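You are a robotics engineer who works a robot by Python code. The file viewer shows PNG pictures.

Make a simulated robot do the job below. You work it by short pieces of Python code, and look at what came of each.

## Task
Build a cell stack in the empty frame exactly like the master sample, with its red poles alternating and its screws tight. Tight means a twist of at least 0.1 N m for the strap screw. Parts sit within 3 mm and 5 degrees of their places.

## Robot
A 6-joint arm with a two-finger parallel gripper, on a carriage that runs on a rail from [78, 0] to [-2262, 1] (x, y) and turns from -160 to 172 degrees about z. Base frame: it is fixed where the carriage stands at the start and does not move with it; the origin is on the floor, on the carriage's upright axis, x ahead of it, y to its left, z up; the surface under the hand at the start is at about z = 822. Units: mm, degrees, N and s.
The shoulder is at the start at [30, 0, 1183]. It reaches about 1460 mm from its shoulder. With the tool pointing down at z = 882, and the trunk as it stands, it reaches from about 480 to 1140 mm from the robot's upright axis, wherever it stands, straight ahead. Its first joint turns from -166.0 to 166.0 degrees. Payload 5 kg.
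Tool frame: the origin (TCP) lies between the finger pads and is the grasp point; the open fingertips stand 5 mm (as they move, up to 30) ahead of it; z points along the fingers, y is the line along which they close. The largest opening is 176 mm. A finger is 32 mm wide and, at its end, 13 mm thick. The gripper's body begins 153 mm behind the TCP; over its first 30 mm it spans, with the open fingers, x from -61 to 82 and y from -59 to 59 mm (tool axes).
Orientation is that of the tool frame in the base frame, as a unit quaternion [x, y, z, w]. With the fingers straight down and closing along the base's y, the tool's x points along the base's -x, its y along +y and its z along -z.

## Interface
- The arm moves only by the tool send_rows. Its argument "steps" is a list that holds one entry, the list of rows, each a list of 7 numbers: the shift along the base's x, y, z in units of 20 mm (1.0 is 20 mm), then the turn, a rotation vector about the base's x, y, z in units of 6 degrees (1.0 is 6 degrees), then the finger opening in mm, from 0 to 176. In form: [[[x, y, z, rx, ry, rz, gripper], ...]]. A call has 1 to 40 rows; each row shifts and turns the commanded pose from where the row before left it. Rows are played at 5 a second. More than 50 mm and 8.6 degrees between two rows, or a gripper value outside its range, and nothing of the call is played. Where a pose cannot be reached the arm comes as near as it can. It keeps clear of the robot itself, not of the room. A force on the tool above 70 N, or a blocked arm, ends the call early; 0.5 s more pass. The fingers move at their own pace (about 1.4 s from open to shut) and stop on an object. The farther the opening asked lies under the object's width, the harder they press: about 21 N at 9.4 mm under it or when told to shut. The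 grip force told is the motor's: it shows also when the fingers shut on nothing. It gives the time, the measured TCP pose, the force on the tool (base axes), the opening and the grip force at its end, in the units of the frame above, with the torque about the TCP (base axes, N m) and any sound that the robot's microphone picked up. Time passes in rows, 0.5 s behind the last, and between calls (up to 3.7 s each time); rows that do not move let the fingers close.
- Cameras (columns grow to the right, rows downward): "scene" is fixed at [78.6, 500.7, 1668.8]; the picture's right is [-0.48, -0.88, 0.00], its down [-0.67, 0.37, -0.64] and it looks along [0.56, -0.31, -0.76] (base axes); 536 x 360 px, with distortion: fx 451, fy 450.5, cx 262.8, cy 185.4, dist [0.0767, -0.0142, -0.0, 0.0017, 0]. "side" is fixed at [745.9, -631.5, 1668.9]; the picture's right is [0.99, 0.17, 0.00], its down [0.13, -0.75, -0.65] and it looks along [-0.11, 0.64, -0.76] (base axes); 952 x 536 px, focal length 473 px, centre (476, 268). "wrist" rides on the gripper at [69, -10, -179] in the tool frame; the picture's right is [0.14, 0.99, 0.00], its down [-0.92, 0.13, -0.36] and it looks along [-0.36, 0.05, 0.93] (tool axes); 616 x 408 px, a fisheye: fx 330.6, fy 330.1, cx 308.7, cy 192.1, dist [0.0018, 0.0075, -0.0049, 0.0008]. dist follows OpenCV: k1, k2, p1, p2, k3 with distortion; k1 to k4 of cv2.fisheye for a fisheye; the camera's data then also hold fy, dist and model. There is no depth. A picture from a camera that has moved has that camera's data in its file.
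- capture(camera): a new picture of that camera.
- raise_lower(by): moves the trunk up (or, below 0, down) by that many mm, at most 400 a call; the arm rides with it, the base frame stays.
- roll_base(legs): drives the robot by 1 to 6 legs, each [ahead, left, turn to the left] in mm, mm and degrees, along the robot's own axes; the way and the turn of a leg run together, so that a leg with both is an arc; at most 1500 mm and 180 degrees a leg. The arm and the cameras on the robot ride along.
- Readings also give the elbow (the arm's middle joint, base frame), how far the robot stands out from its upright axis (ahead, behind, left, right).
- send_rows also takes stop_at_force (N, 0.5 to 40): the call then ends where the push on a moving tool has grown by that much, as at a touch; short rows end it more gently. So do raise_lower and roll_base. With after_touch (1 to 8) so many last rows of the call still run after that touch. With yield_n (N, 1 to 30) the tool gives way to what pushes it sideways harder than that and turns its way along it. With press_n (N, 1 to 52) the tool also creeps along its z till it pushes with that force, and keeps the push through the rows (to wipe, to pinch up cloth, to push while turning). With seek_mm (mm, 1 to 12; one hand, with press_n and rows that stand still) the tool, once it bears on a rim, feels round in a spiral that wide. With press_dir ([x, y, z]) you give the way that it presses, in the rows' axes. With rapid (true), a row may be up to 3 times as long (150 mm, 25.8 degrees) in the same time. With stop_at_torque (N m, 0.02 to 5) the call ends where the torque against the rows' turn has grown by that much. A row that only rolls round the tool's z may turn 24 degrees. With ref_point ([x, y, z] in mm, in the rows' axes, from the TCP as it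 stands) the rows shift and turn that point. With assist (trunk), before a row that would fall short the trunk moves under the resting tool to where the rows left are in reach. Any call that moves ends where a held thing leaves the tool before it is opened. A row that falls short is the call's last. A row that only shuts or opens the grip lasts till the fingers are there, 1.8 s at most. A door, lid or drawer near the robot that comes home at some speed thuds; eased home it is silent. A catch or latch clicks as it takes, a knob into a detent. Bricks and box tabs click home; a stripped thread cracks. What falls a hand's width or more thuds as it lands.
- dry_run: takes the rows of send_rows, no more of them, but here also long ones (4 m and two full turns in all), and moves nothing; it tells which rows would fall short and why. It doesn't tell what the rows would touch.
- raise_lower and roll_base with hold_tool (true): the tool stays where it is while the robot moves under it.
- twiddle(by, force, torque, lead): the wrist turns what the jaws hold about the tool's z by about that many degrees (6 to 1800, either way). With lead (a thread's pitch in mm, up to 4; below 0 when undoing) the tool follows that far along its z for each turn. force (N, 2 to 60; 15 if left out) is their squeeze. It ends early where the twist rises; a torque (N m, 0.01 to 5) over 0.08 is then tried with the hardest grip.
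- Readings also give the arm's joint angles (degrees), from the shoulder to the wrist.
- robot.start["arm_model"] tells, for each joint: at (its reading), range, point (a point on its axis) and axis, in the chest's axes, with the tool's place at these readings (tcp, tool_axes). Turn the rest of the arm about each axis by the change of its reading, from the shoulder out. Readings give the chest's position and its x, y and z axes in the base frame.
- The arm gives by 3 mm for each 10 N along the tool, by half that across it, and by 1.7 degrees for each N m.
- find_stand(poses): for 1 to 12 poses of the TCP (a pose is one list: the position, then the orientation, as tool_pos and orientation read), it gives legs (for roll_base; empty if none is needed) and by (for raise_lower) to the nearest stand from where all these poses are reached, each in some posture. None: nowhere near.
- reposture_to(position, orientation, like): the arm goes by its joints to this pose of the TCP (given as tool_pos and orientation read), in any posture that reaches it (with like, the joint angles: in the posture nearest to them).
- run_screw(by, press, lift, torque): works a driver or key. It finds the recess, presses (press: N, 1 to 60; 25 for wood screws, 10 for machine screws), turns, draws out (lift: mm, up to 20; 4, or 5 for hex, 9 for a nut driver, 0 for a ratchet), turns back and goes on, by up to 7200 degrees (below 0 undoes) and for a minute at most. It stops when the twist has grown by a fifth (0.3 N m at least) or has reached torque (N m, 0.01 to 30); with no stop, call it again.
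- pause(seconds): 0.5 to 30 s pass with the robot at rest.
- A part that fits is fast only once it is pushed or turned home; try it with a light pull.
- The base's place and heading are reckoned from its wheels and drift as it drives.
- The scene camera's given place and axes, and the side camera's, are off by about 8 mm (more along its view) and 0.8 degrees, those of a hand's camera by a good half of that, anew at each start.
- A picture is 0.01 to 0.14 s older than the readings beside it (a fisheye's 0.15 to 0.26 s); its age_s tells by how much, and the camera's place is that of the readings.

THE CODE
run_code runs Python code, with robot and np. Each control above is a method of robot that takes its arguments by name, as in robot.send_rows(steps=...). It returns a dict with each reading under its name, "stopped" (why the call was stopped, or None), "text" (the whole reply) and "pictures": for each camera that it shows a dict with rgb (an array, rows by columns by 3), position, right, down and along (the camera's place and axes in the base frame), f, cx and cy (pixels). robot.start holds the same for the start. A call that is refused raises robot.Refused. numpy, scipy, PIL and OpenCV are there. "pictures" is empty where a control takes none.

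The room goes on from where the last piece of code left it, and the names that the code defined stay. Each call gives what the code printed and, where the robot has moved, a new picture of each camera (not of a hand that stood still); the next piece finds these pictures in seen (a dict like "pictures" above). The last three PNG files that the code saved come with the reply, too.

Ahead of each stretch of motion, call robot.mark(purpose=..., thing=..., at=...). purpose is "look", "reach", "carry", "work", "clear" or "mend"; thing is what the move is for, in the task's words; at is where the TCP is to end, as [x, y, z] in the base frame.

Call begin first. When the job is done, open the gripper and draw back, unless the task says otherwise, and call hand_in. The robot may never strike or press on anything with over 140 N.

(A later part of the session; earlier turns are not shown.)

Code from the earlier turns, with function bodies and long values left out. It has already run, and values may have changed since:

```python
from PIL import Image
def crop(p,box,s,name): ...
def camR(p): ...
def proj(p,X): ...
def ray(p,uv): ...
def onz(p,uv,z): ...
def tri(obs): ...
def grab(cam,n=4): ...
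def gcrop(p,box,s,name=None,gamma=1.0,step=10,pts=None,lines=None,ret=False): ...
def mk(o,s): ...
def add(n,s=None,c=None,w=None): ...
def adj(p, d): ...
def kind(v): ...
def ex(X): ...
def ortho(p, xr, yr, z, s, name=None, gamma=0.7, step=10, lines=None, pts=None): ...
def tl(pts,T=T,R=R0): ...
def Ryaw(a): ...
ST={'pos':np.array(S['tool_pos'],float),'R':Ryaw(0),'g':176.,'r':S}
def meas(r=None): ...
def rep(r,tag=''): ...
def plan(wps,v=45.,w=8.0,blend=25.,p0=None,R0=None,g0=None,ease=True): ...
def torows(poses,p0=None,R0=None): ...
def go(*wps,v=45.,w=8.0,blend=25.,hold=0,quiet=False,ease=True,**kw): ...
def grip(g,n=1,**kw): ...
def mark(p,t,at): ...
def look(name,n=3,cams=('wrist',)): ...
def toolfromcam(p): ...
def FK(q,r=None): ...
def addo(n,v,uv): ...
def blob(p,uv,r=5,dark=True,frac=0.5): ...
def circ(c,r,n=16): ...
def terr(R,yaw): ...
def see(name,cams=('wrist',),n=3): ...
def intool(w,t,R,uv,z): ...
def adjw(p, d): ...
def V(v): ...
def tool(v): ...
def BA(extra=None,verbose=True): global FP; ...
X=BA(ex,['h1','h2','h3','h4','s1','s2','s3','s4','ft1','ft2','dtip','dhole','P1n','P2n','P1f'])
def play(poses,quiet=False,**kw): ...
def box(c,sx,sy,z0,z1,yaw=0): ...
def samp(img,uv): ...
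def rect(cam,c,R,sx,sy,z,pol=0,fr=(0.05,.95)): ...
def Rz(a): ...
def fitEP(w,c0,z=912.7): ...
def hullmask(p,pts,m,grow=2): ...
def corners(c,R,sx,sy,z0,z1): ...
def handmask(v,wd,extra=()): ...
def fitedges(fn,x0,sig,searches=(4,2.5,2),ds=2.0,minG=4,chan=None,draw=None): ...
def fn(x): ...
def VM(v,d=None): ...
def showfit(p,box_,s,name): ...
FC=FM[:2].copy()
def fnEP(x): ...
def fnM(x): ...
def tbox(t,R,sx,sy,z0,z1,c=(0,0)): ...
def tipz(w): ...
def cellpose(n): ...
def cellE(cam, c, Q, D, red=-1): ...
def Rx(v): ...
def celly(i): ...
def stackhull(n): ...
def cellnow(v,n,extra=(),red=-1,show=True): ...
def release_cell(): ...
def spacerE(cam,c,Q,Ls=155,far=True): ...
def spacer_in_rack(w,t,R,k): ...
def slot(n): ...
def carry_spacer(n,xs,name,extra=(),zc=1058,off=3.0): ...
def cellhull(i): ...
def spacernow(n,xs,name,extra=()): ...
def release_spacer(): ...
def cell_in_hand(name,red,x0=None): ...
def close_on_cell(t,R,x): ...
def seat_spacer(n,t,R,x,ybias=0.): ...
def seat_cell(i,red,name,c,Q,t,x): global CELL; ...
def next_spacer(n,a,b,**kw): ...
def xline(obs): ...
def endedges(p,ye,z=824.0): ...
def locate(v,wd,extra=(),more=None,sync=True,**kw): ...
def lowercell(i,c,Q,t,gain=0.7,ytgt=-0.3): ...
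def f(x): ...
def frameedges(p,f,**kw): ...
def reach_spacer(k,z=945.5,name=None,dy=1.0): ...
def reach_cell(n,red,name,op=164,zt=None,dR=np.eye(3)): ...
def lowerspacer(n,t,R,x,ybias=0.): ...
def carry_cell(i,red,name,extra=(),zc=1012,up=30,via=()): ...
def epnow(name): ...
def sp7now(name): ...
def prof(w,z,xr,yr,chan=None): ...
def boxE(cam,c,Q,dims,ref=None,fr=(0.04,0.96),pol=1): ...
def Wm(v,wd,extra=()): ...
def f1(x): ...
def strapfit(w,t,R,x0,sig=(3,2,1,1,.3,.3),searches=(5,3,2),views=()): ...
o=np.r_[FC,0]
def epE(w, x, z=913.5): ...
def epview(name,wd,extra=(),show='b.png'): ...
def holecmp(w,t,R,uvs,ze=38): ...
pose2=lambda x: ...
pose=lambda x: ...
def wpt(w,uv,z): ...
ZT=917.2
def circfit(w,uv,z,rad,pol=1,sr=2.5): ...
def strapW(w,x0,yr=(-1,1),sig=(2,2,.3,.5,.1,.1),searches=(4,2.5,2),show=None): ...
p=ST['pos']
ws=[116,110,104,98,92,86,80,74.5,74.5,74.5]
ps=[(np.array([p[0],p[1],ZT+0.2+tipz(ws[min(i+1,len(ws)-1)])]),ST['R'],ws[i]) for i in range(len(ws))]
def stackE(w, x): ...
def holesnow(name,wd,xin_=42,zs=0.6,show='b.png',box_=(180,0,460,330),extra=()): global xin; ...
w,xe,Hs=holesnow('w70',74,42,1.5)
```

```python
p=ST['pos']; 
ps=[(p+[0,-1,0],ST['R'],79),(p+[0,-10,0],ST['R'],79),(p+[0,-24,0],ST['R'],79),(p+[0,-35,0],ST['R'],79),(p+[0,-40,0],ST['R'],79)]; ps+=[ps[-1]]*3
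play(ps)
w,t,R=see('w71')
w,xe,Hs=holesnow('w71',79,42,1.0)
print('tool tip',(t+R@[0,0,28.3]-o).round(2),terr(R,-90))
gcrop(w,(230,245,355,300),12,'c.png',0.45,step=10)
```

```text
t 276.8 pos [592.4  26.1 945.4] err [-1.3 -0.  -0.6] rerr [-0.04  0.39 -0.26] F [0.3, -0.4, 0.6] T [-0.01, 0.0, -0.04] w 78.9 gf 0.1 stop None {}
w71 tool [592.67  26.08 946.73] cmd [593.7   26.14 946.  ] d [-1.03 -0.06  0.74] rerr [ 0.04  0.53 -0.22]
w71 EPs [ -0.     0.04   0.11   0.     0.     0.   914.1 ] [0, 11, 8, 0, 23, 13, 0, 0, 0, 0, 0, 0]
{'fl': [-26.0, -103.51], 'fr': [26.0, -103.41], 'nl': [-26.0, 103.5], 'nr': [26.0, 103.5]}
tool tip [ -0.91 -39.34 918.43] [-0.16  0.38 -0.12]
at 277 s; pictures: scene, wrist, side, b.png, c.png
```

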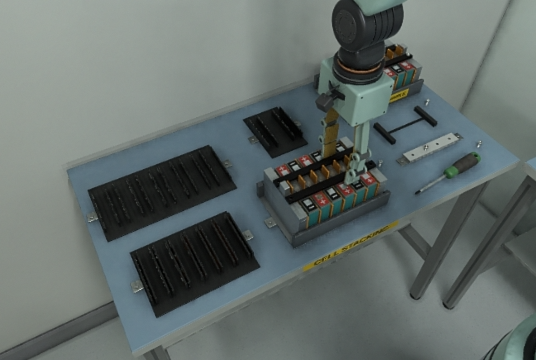

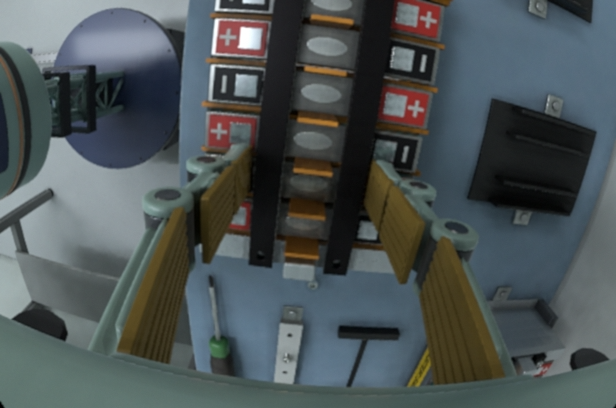

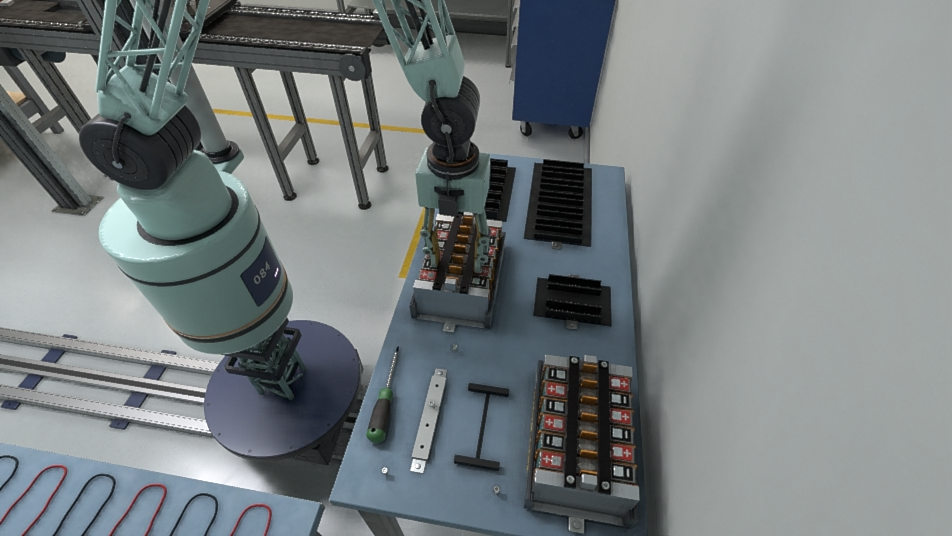

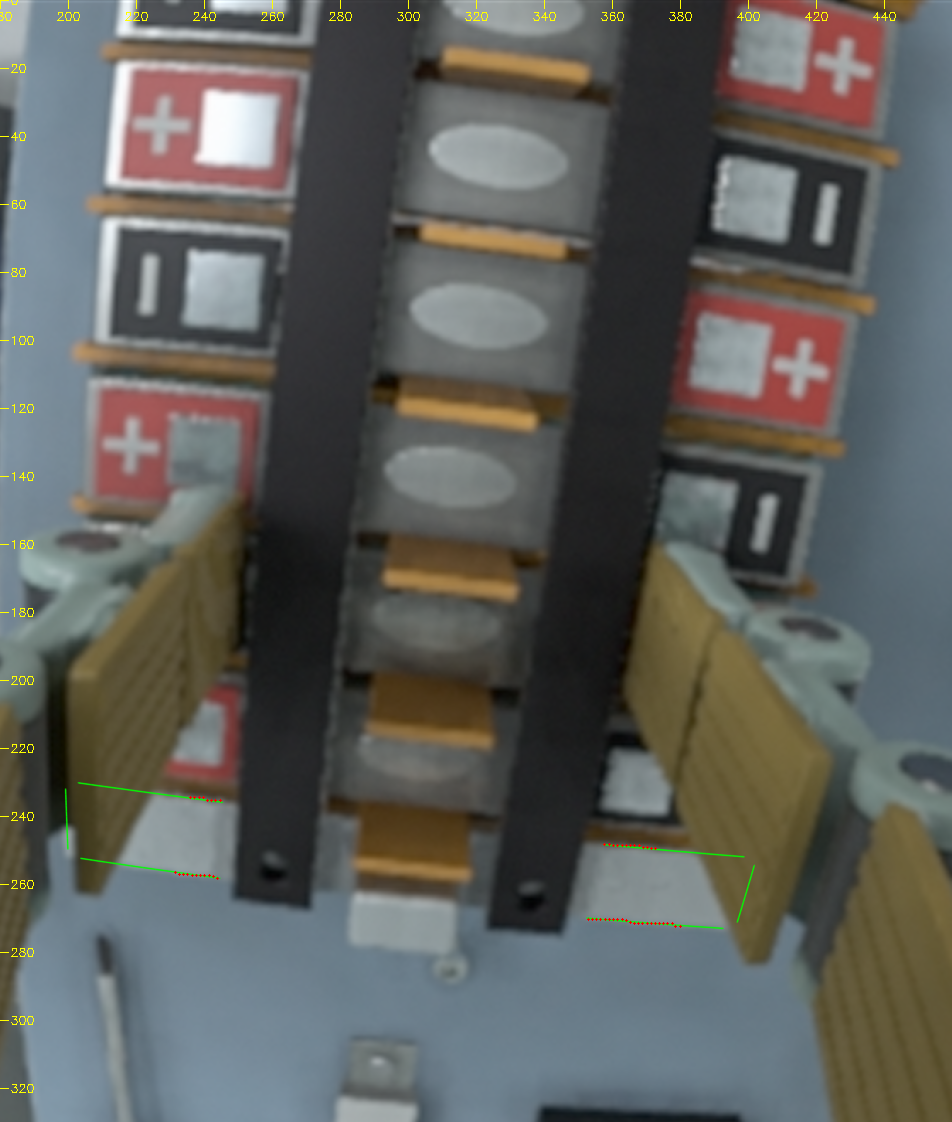

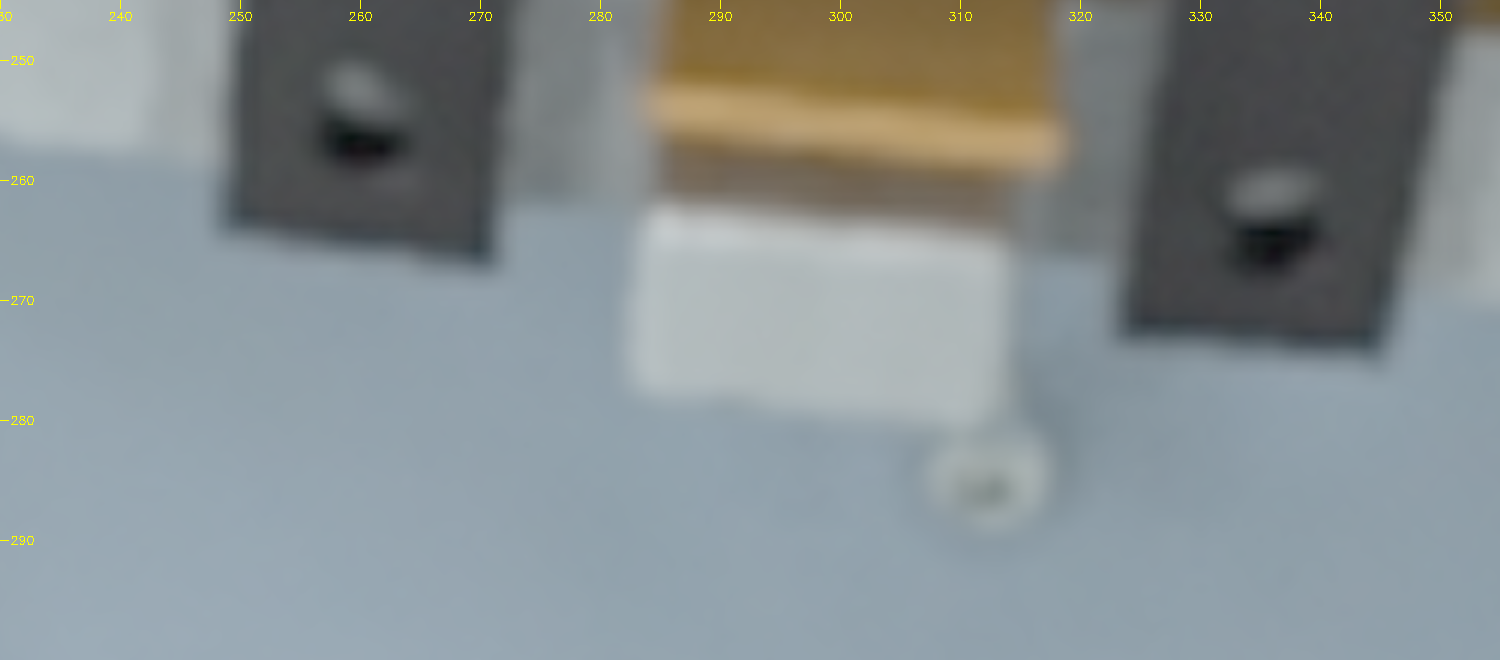

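```python
def far(w,t,R,tab,L,Rr,ze):
    tb=np.mean([wpt(w,q,ze+24) for q in tab],0); l=np.mean([wpt(w,q,ze+7.5) for q in L],0); r_=np.mean([wpt(w,q,ze+7.5) for q in Rr],0)
    print('tab',tb.round(2),'L',l.round(2),'R',r_.round(2),'tip',(t+R@[0,0,28.3]-o).round(2))
far(w,t,R,[(283.2,262),(314.4,264.5),(282.3,277.8),(313.6,280.5)],[(248.3,264.3),(271.3,267.3)],[(323,273.2),(345.5,275)],913.8)
far(V('w70'),*tool('w70'),[(278.2,305),(306.8,307.2),(278,317.5),(306.3,320.3)],[(246.8,303.2),(267.6,306)],[(315.5,311.2),(336,312.9)],912.85)
```

```text
tab [  -0.55 -102.98  937.8 ] L [ -29.09 -113.8   921.3 ] R [  27.34 -113.89  921.3 ] tip [ -0.91 -39.34 918.43]
tab [   0.02 -103.24  936.85] L [ -28.53 -114.06  920.35] R [  27.92 -114.3   920.35] tip [  0.04   0.16 917.69]
at 277 s; pictures: none, as the robot has not moved
```

```python
p=ST['pos']+[0.4,0,0]
play([(p,ST['R'],74.8),(p,ST['R'],71.4),(p,ST['R'],71.4),(p,ST['R'],71.4)])
w,t,R=see('w72')
gcrop(w,(230,240,355,295),12,'c.png',0.45,step=10); gcrop(w,(250,0,410,130),8,'a.png',0.5,step=10)
```

```text
t 278.0 pos [592.9  25.9 945.4] err [-1.2 -0.2 -0.6] rerr [-0.04  0.39 -0.26] F [0.4, -0.8, -0.7] T [0.01, -0.01, 0.01] w 71.3 gf 0.0 stop None {}
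w72 tool [593.17  25.93 946.75] cmd [594.1   26.14 946.  ] d [-0.94 -0.2   0.76] rerr [ 0.02  0.5  -0.21]
at 278 s; pictures: scene, wrist, side, c.png, a.png
```

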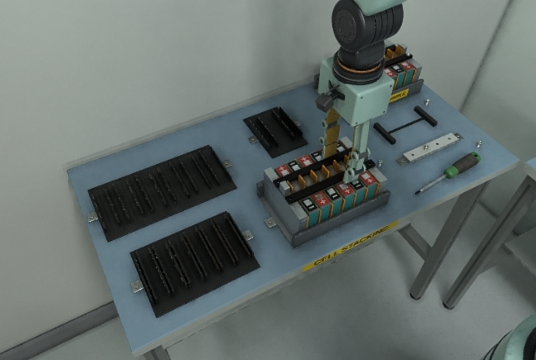

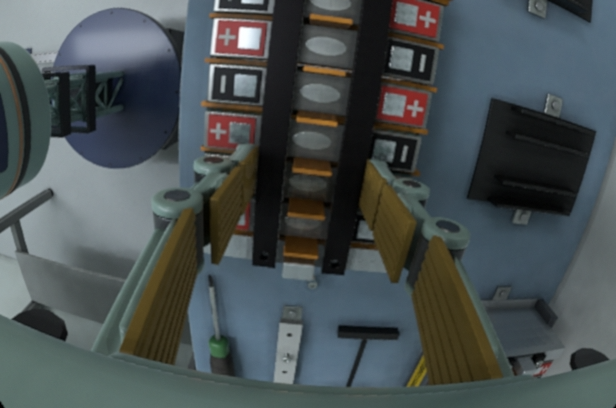

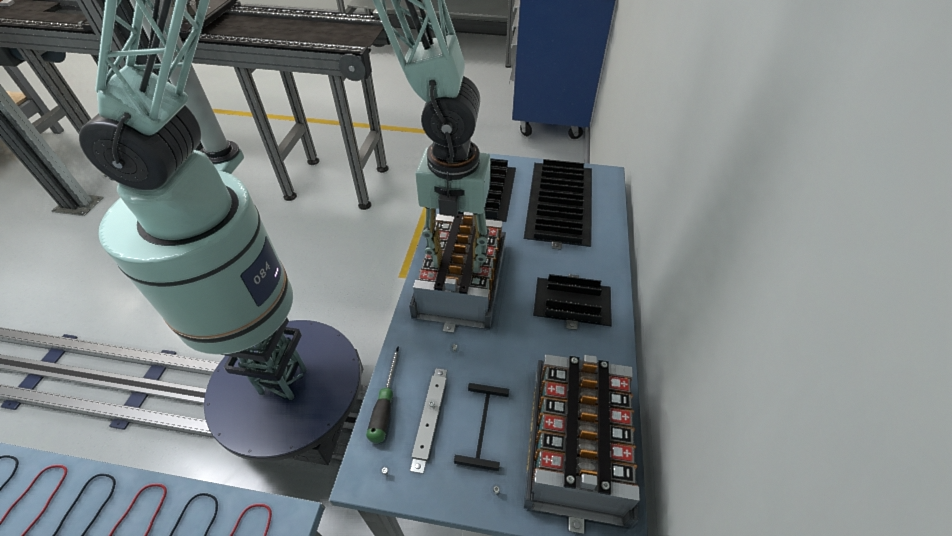

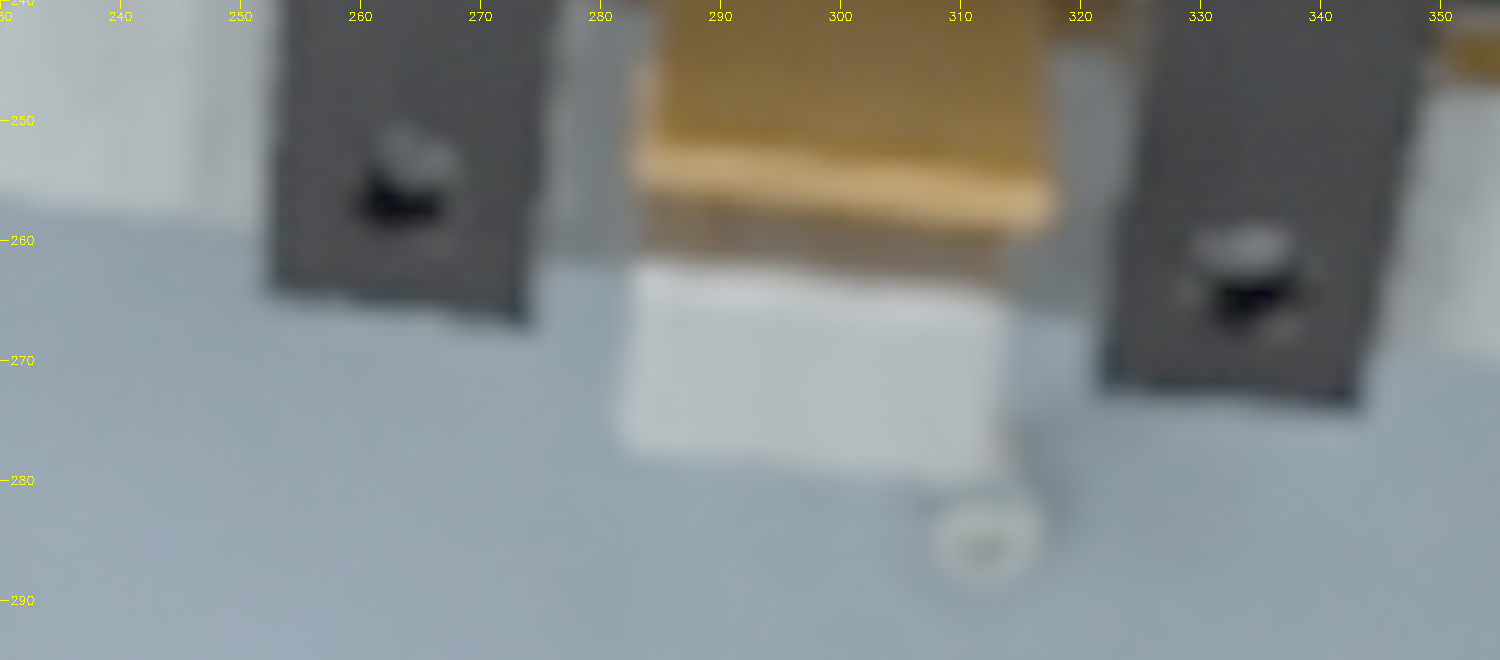

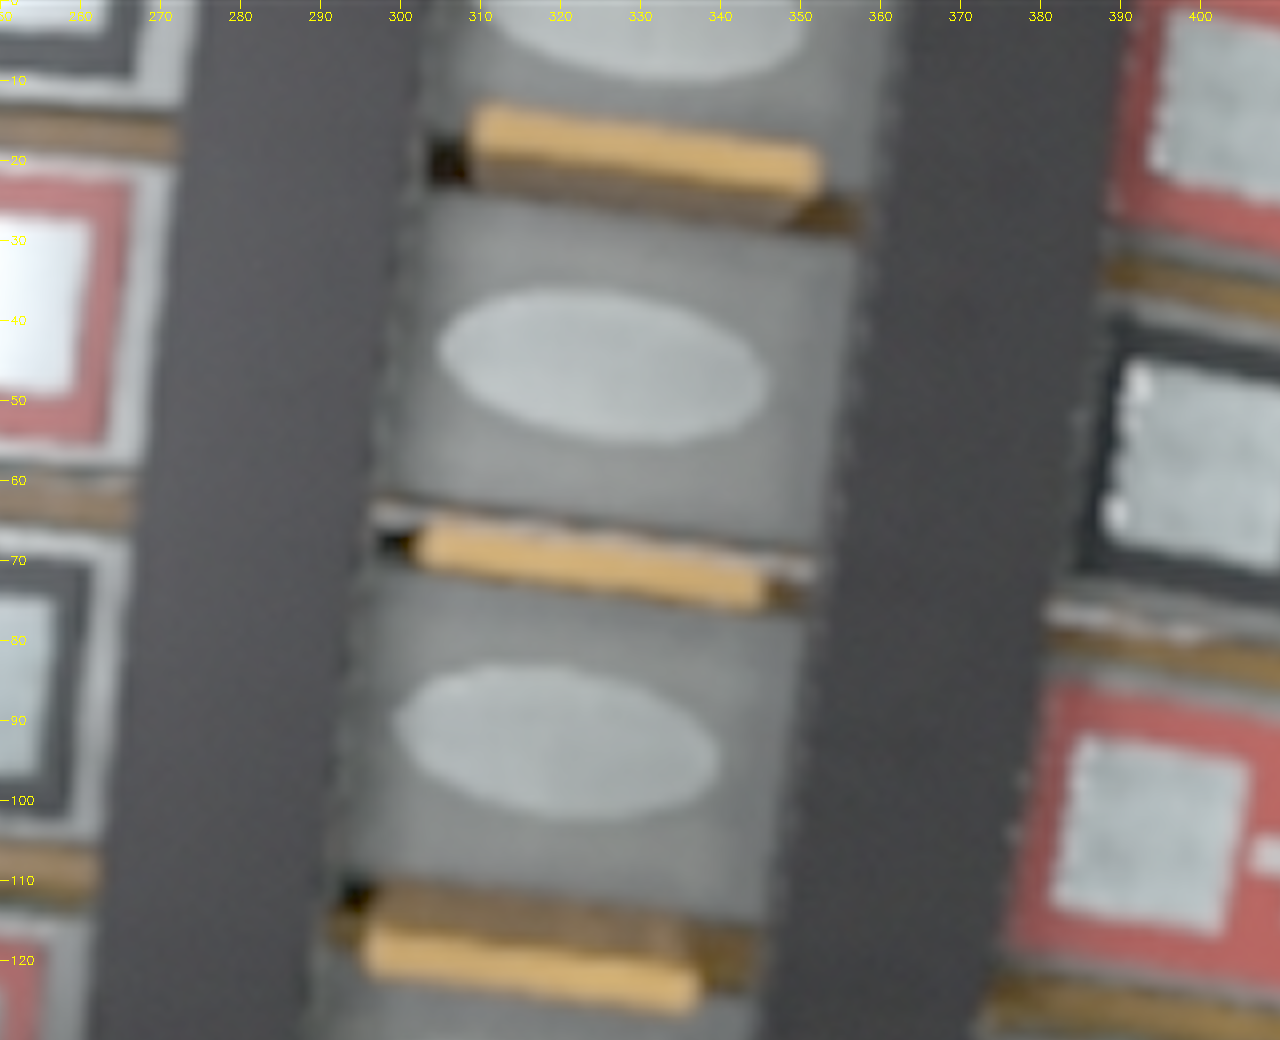

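```python
far(w,t,R,[(282.6,261.7),(314.0,264.3),(281.5,277.8),(313.1,280.3)],[(251.9,264.6),(274.4,267.3)],[(321.3,273),(343.8,274.7)],913.8)
for nm,ww,zz in (('w71',V('w71'),921.3),('w72',w,921.3)):
    ww['mask']=None
    for s in (-1,1):
        out=[]
        for ya,yb in ((50,58),(32,42),(3,12)):
            def fn(x):
                A=o+[x[0],ya,zz];B=o+[x[0],yb,zz]; sg=np.cross(B-A,[s,0,0])@(A-ww['position']); return [(ww,A,B,-1 if sg>0 else 1,(1,0,0))]
            x,info=fitedges(fn,[s*35.5],[3],searches=(3,2),ds=1,minG=2); out.append((ya,x[0].round(2),info[0][0]))
        print(nm,s,out)
```

```text
tab [  -0.46 -103.06  937.8 ] L [ -26.06 -113.72  921.3 ] R [  26.54 -113.99  921.3 ] tip [ -0.41 -39.49 918.45]
w71 -1 [(50, np.float64(-36.06), 12), (32, np.float64(-36.21), 16), (3, np.float64(-36.16), 14)]
w71 1 [(50, np.float64(36.31), 5), (32, np.float64(36.04), 4), (3, np.float64(36.16), 14)]
w72 -1 [(50, np.float64(-35.26), 12), (32, np.float64(-35.19), 16), (3, np.float64(-35.21), 14)]
w72 1 [(50, np.float64(34.89), 8), (32, np.float64(34.82), 8), (3, np.float64(35.97), 14)]
at 278 s; pictures: none, as the robot has not moved
```

```python
ims=[gcrop(V(n),(285,135,335,200),9,None,0.6,ret=True,step=10) for n in ('w2','w3','w4','w5')]
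Image.fromarray(np.hstack(ims)).save('a.png')
ims=[gcrop(V('w65'),(200,85,240,125),12,None,0.6,ret=True,step=10),gcrop(V('w65'),(378,30,418,70),12,None,0.6,ret=True,step=10),gcrop(V('w4'),(120,52,160,92),12,None,0.6,ret=True,step=10),gcrop(V('w4'),(135,265,175,305),12,None,0.6,ret=True,step=10)]
Image.fromarray(np.hstack(ims)).save('b.png')
for k in ('s1','s2','s3','s4','h2','dtip','dhole'): print(k,X[k].round(2))
for n in ('w2','w3','w4','w5'): print(n,tool(n)[0].round(2))
```

```text
s1 [603.44 -12.74 839.84]
s2 [ 615.13 -125.61  836.81]
s3 [ 546.05 -386.46  836.98]
s4 [ 737.67 -385.13  836.98]
h2 [ 597.98 -254.84  830.97]
dtip [ 498.69 -138.22  826.49]
dhole [ 509.43 -327.5   851.3 ]
w2 [613.11 -13.67 867.75]
w3 [610.22 -12.31 866.52]
w4 [ 605.79 -253.57  880.86]
w5 [ 604.1  -255.42  864.91]
at 278 s; pictures: a.png, b.png
```

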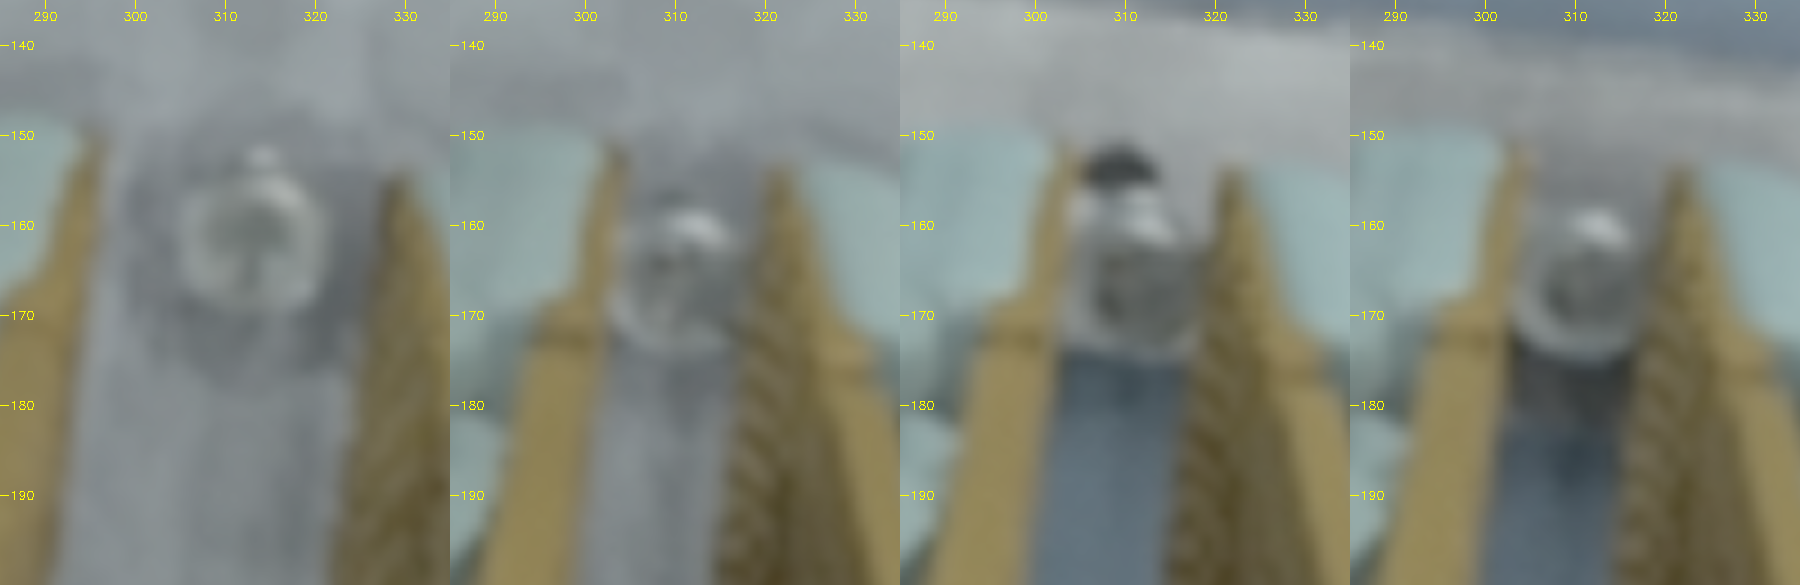

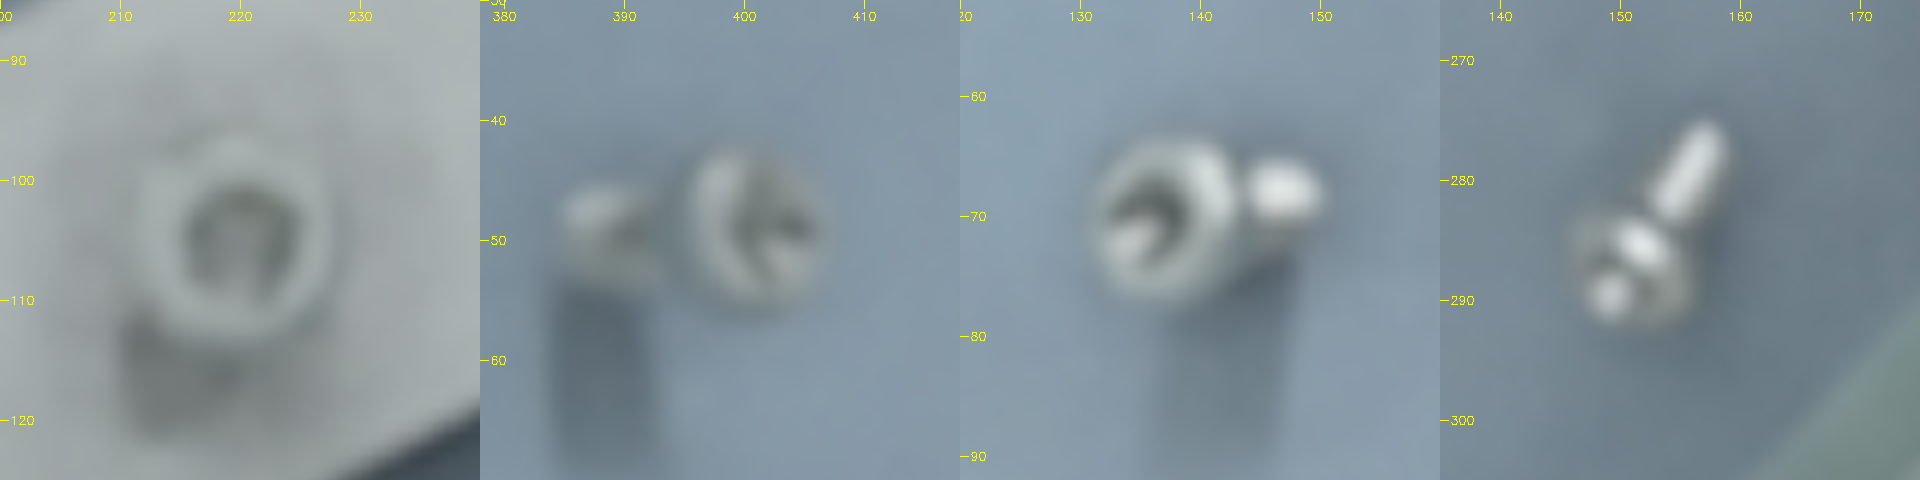

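```python
Y0=Ryaw(0)
s=X['s2']; g=np.array([s[0]+8,s[1],862.0]); p=ST['pos']
mark('clear','straps',p+[0,0,35]); play([(p,ST['R'],79)],quiet=True)
mark('reach','screw',g)
go((p+[0,0,34],None,79,16),([p[0]+6,p[1]-45,988],Ryaw(-65),79),([g[0]-3,g[1]+18,975],Ryaw(-22),22),([g[0],g[1],905],Y0,22),(g+[0,0,12],None,22,20),(g,None,22,7),v=40,w=8.3,blend=18,hold=3)
w,t,R=see('w73')
def screwcrop(w,t,R,x0,zt=25,name='a.png',extra=()):
    q=proj(w,t+R@[x0,0,zt]); a=np.linspace(0,2*np.pi,25)
    L=[np.c_[x0+5.2*np.cos(a),5.2*np.sin(a),np.full(25,zt)]@R.T+t,np.c_[x0+2.7*np.cos(a),2.7*np.sin(a),np.full(25,zt+17)]@R.T+t]+list(extra)
    bx=(int(q[0])-30,int(q[1])-35,int(q[0])+30,int(q[1])+25)
    Image.fromarray(np.hstack([gcrop(w,bx,13,None,0.6,ret=True,step=5),gcrop(w,bx,13,None,0.6,ret=True,step=5,lines=L)])).save(name)
screwcrop(w,t,R,8)
```

```text
t 282.9 pos [ 622.8 -125.9  861. ] err [-0.3 -0.3 -1. ] rerr [ 0.11 -0.11 -0.34] F [0.3, 0.0, -0.5] T [0.0, 0.02, 0.02] w 22.2 gf 0.1 stop None {}
w73 tool [ 623.5  -125.89  860.34] cmd [ 623.13 -125.61  862.  ] d [ 0.38 -0.28 -1.66] rerr [ 0.07 -0.02 -0.25]
at 283 s; pictures: scene, wrist, side, a.png
```

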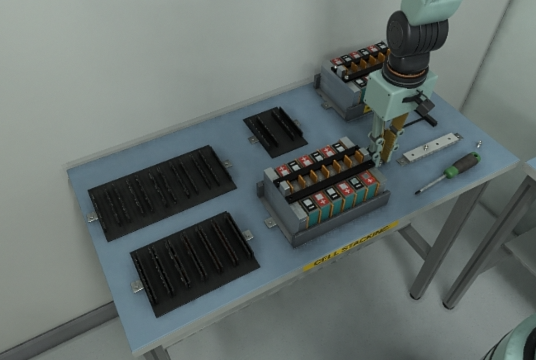

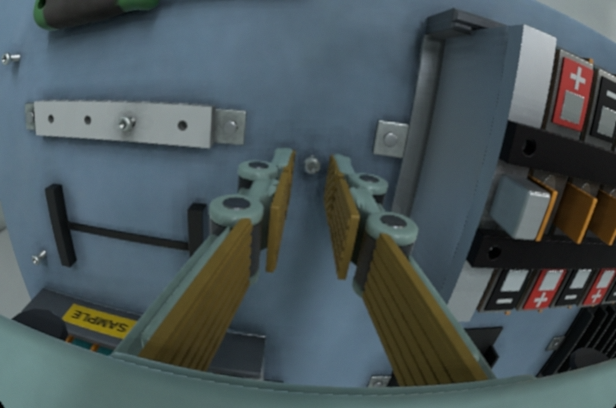

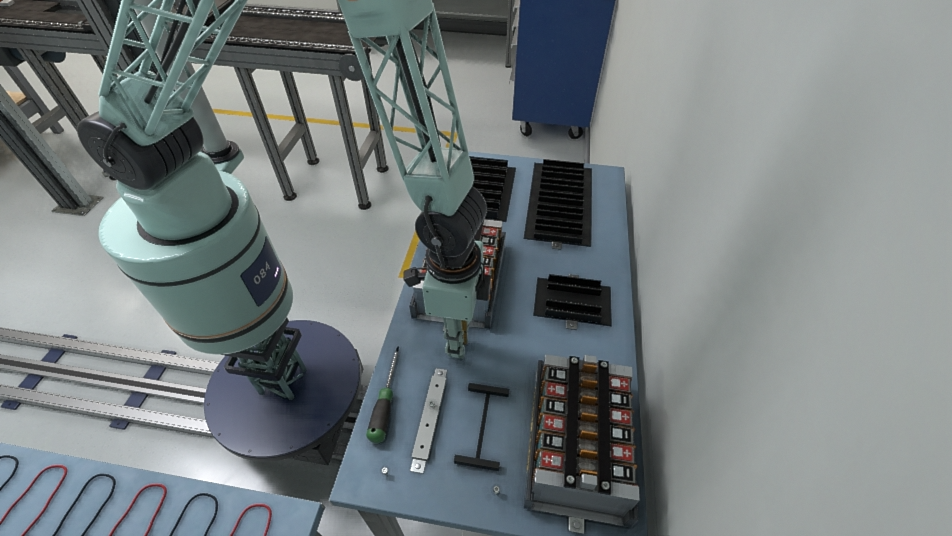

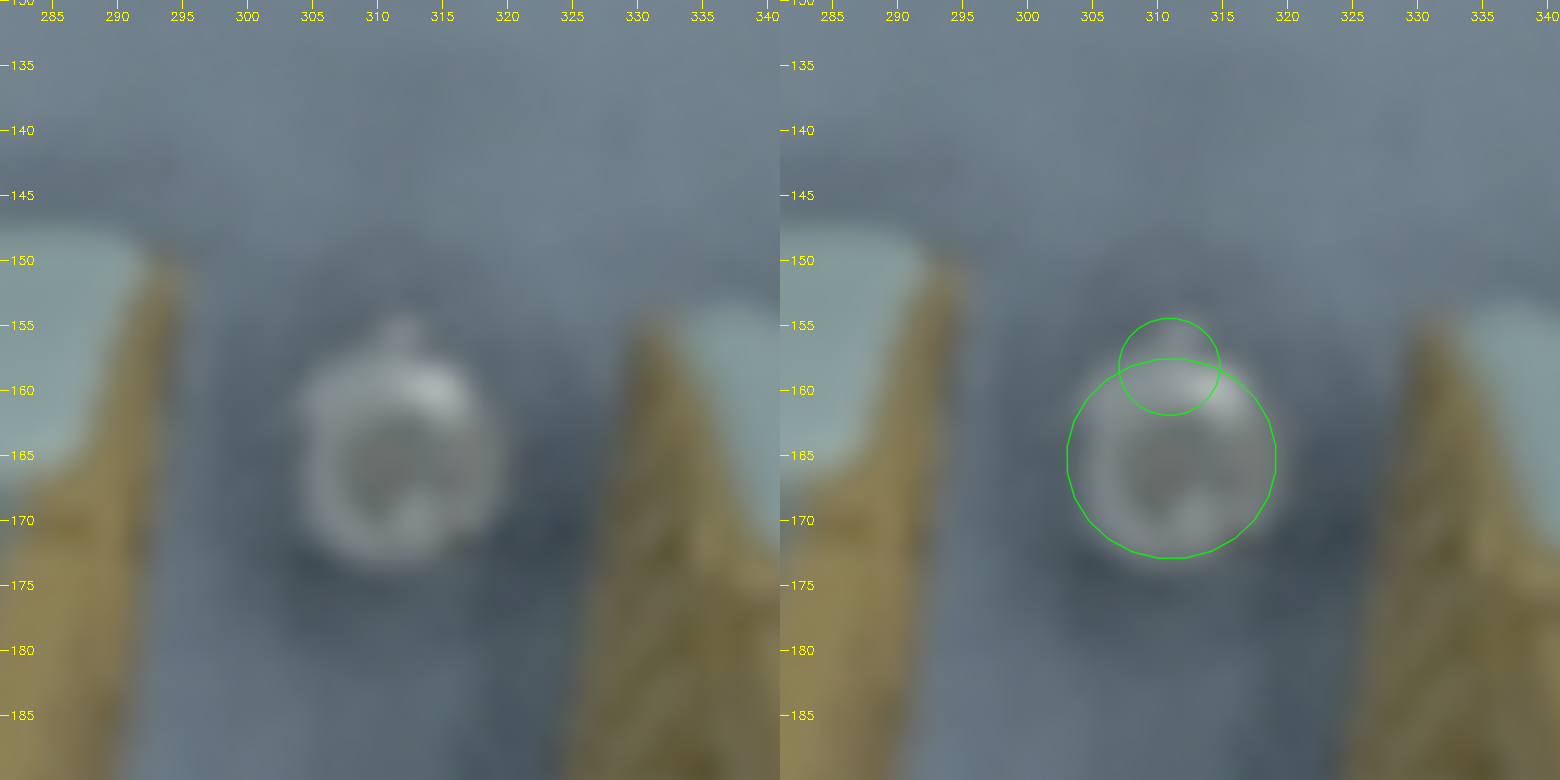

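```python
def takescrew():
    play([(ST['pos'],ST['R'],g_) for g_ in (16,11,0,0)])
takescrew()
HOLE={'fl':np.array([-26.0,-103.7]),'fr':np.array([26.0,-103.7]),'nl':np.array([-25.7,103.2]),'nr':np.array([26.3,103.2])}
h=FC+HOLE['fr']; g=np.array([h[0]+7.9,h[1],968.0]); mark('carry','screw',g+[0,0,-15]); p=ST['pos']
go((p+[0,0,25],None,None,14),([g[0]+1,p[1]+20,978],),([g[0]+0.5,g[1]-6,980],None,None,25),(g,None,None,7),v=40,blend=15,hold=3)
w,t,R=see('w74')
gcrop(w,(255,30,400,290),5,'b.png',0.6,step=20); screwcrop(w,t,R,7.9,24.3)
```

```text
t 284.5 pos [ 622.8 -125.9  861. ] err [-0.3 -0.3 -1. ] rerr [ 0.11 -0.11 -0.34] F [0.7, -0.3, -0.4] T [-0.02, 0.02, 0.03] w 10.5 gf 20.6 stop None {}
 t 287.2 pos [627.1 -39.5 966.6] err [-0.2 -1.1 -1.4] rerr [ 0.11  0.   -0.34] F [0.1, -0.4, -0.6] T [-0.02, -0.01, 0.02] w 10.5 gf 20.6 stop None {}
w74 tool [626.86 -38.12 967.57] cmd [627.3  -38.36 968.  ] d [-0.44  0.24 -0.43] rerr [ 0.04  0.03 -0.29]
at 287 s; pictures: scene, wrist, side, b.png, a.png
```

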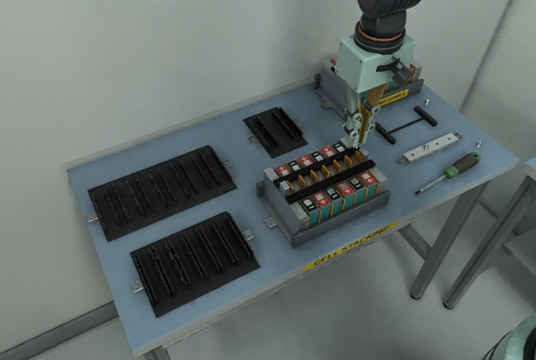

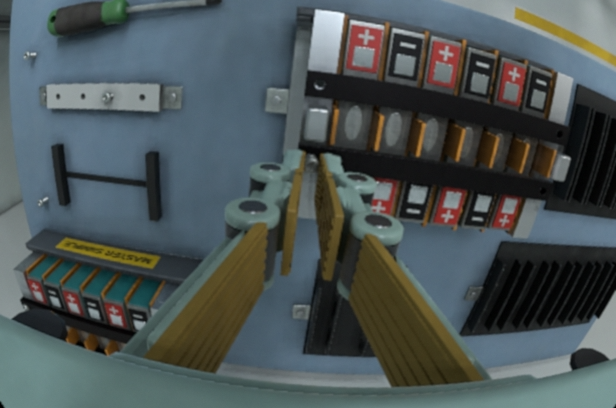

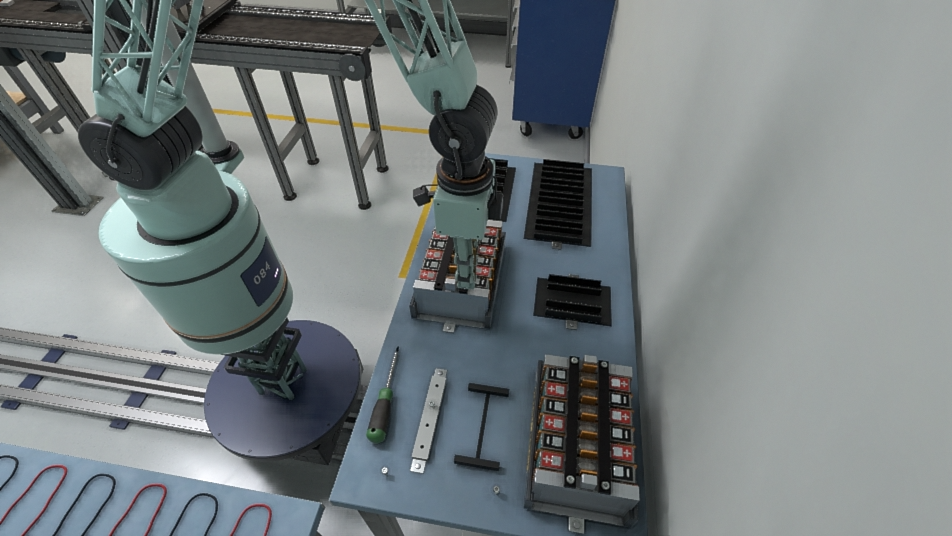

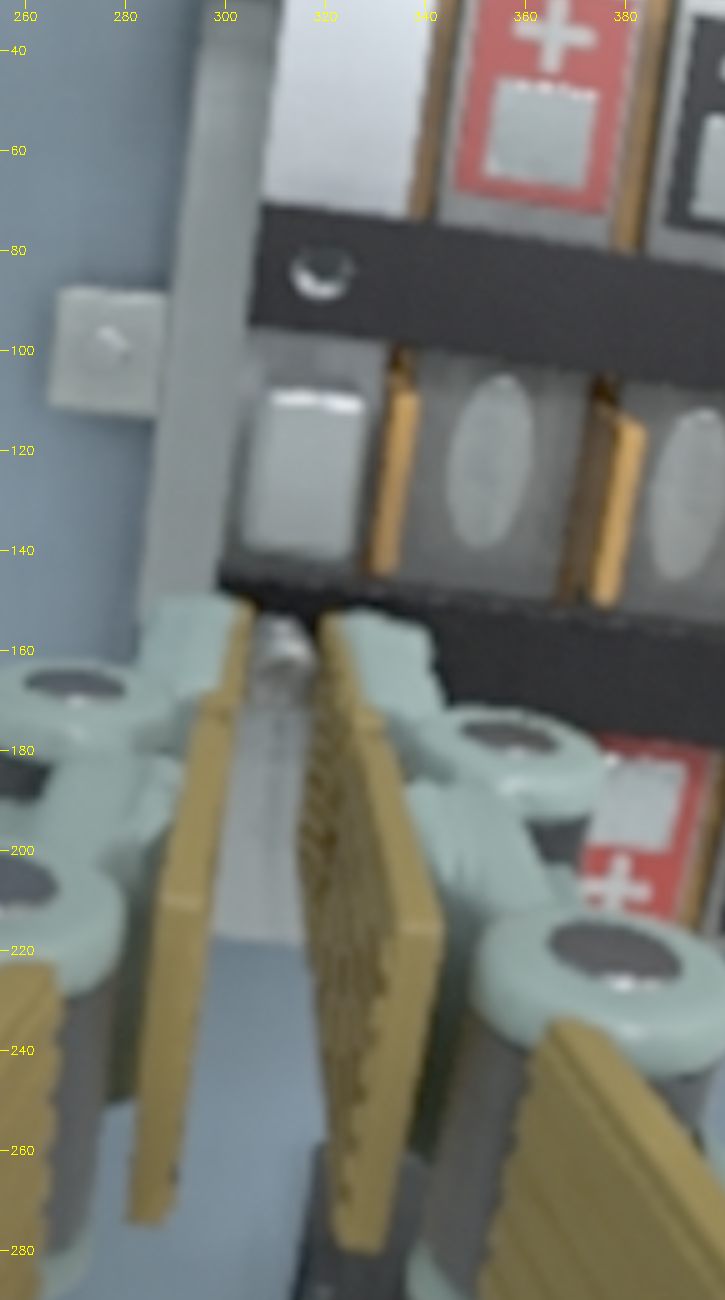

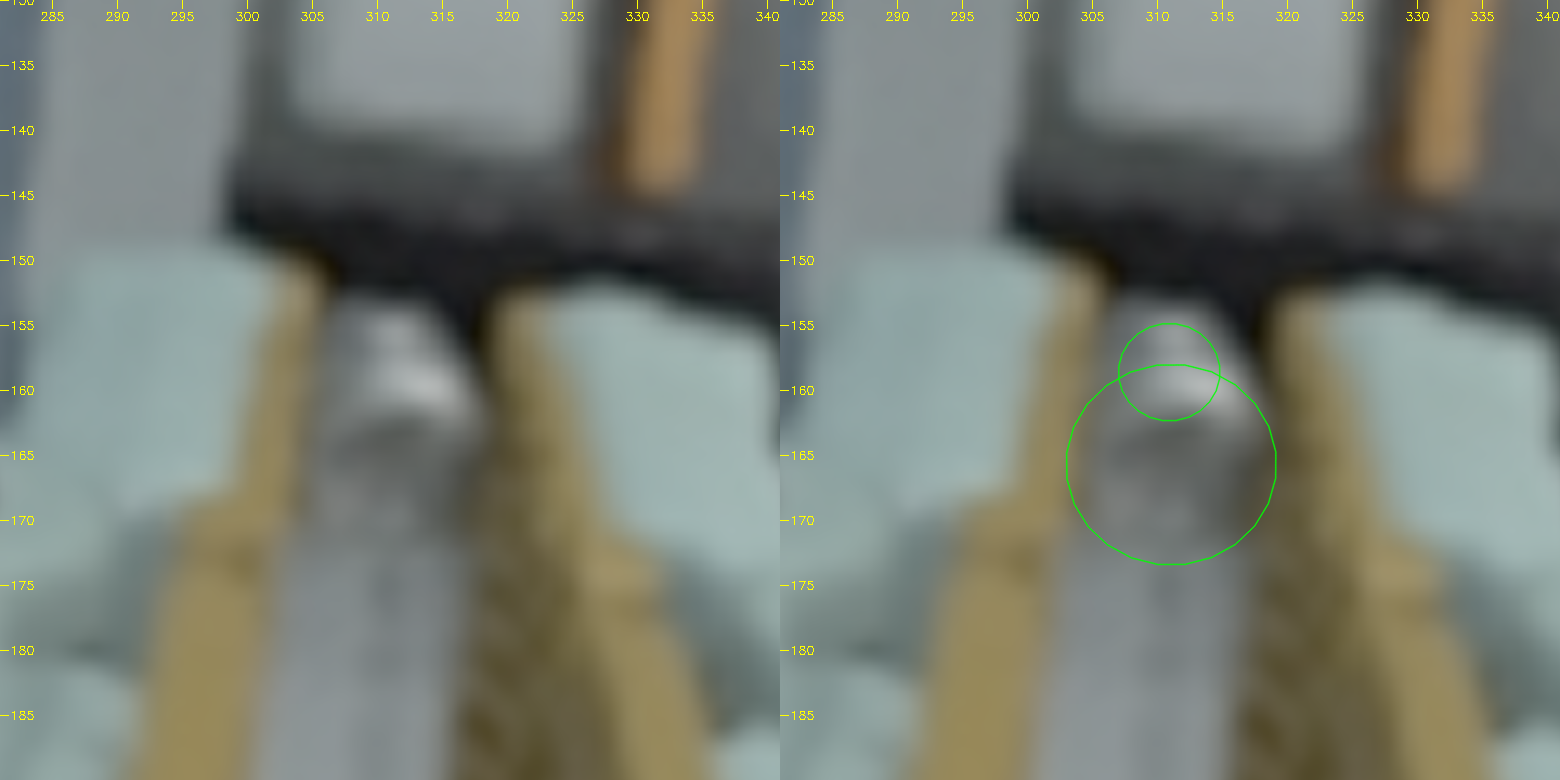

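```python
def ep_local(name,s,wd=10.5,zs=0.7,show='b.png',box_=(255,0,400,290)):
    """fit one end plate (s=-1 far, +1 near) in a yaw-0 view"""
    w=V(name); t,R=tool(name); m=np.zeros(w['rgb'].shape[:2],np.uint8); tz=tipz(wd)
    for sg in (1,-1):
        hullmask(w,[t+R@[x,sg*(wd/2+y),z] for x in(-16.5,16.5) for y in(0.6,14) for z in (tz,tz-85)],m)
        hullmask(w,[t+R@[x,sg*(wd/2+y),z] for x in(-20,20) for y in(6,26) for z in (tz-28,tz-100)],m)
    w['mask']=m
    def fn(x):
        c=np.array([FC[0]+x[0],FC[1]+s*103.5+x[1],x[2]]); Q=Rz(x[3]); P_=lambda a,b,z=0:c+Q@[a,b,z]; E=[]
        def ed(A,B,out):
            sg=np.cross(B-A,np.array(out,float))@(A-w['position']); E.append((w,A,B,1 if sg>0 else -1))
        ed(P_(-78,-8),P_(-78,8),[-1,0,0]); ed(P_(78,-8),P_(78,8),[1,0,0])
        for f in (-1,1): ed(P_(-75,f*10),P_(-40,f*10),[0,f,0])
        for f in (-1,1): ed(P_(-8,f*7,24),P_(8,f*7,24),[0,f,0])
        return E
    x,info=fitedges(fn,[0,0,913,0],[2,2,zs,.15],searches=(4,2.5,2),ds=1.0)
    if show: showfit(w,box_,4.5,show)
    print('EP',x.round(2),info); w['mask']=None
    return x
def holeof(xe,k):
    s=-1 if k[0]=='f' else 1; e=-1 if k[1]=='l' else 1
    return np.array([FC[0]+xe[0],FC[1]+s*103.5+xe[1],xe[2]])+Rz(xe[3])@[e*26,0,0]
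xe=ep_local('w74',-1)
tip=np.array([8.7,-0.1,41.0]); hh=holeof(xe,'fr'); print('hole-tip',(hh-(t+R@tip)).round(2))
a=np.linspace(0,2*np.pi,25); hl=holeof(xe,'fl')
gcrop(w,(300,65,340,105),20,'c.png',0.5,step=5,lines=[hl+np.c_[3*np.cos(a),3*np.sin(a),0*a],hl+np.c_[4.25*np.cos(a),4.25*np.sin(a),0*a+7.7]])
```

```text
EP [ -0.27   0.09 912.69  -0.17] [(23, 0.09), (10, -0.14), (49, 0.21), (48, -0.19), (23, 0.01), (24, 0.16)]
hole-tip [  0.98  -0.   -13.89]
at 287 s; pictures: b.png, c.png
```

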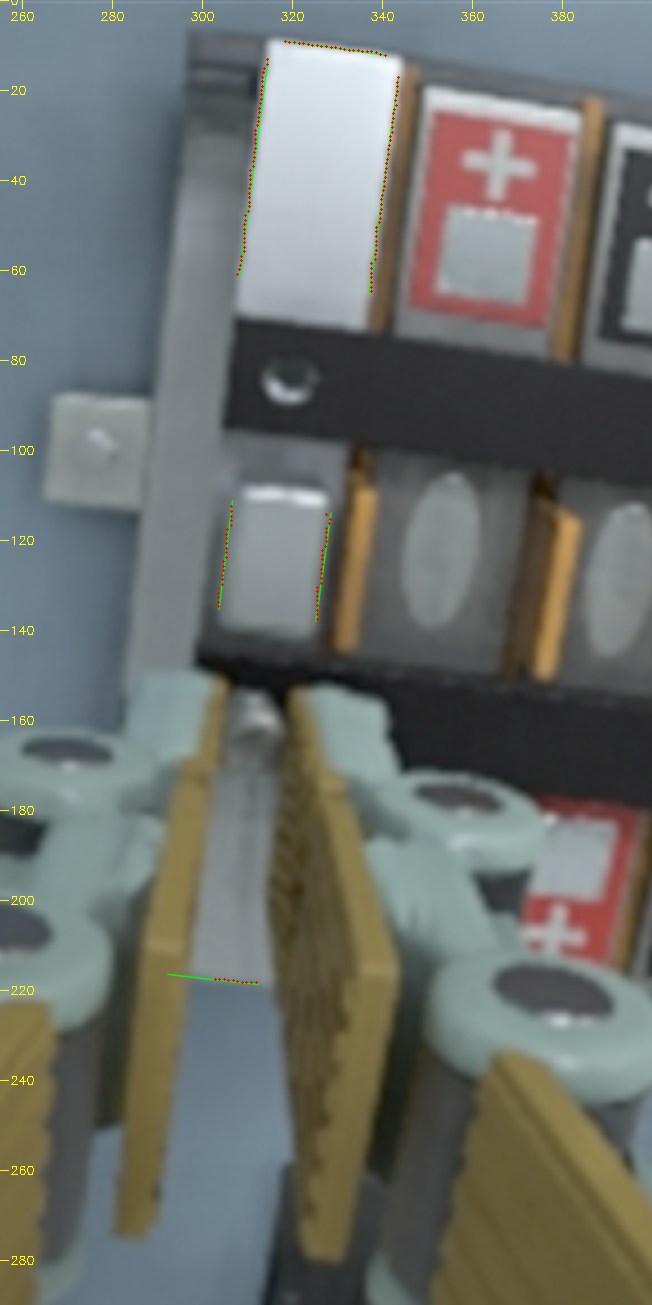

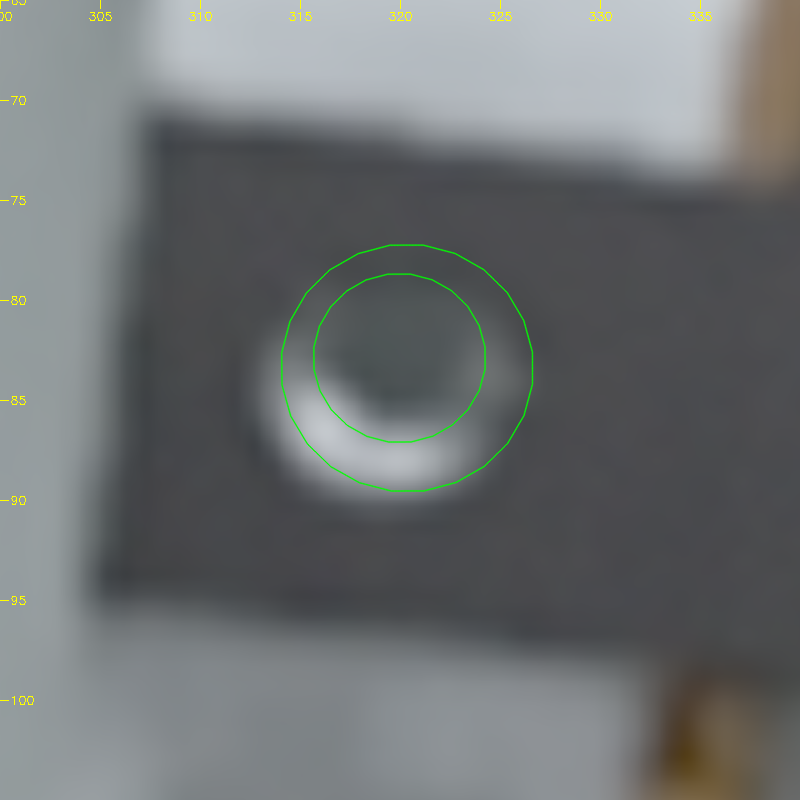

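```python
p=ST['pos']+[0.9,0,0]
r=go((p+[0,0,-2],None,None,2),([p[0],p[1],958],None,None,2.5),([p[0],p[1],946],None,None,1.6),blend=0.5,ease=False,stop_at_force=3)
w,t,R=see('w75'); xe=ep_local('w75',-1)
hh=holeof(xe,'fr'); print('hole-tip',(hh-(t+R@tip)).round(2)); screwcrop(w,t,R,8.7,22.5)
```

```text
t 289.4 pos [627.3 -38.  953.3] err [-0.9  0.4 -1. ] rerr [ 0.11 -0.11 -0.34] F [-0.8, -0.9, 0.2] T [0.07, 0.01, 0.03] w 10.5 gf 20.5 stop stopped in row 8: the force on the tool changed by as much as was asked; the commanded pose now lies on the row's line, as far along as the tool got {}
w75 tool [629.76 -38.24 953.42] cmd [628.2  -38.36 954.3 ] d [ 1.56  0.12 -0.88] rerr [ 0.1  -0.16 -0.28]
EP [  1.95  -0.18 913.03  -0.16] [(25, 0.03), (11, -0.21), (52, 0.14), (52, -0.19), (26, 0.05), (26, 0.07)]
hole-tip [ 0.17 -0.19  0.64]
at 289 s; pictures: scene, wrist, side, b.png, a.png
```

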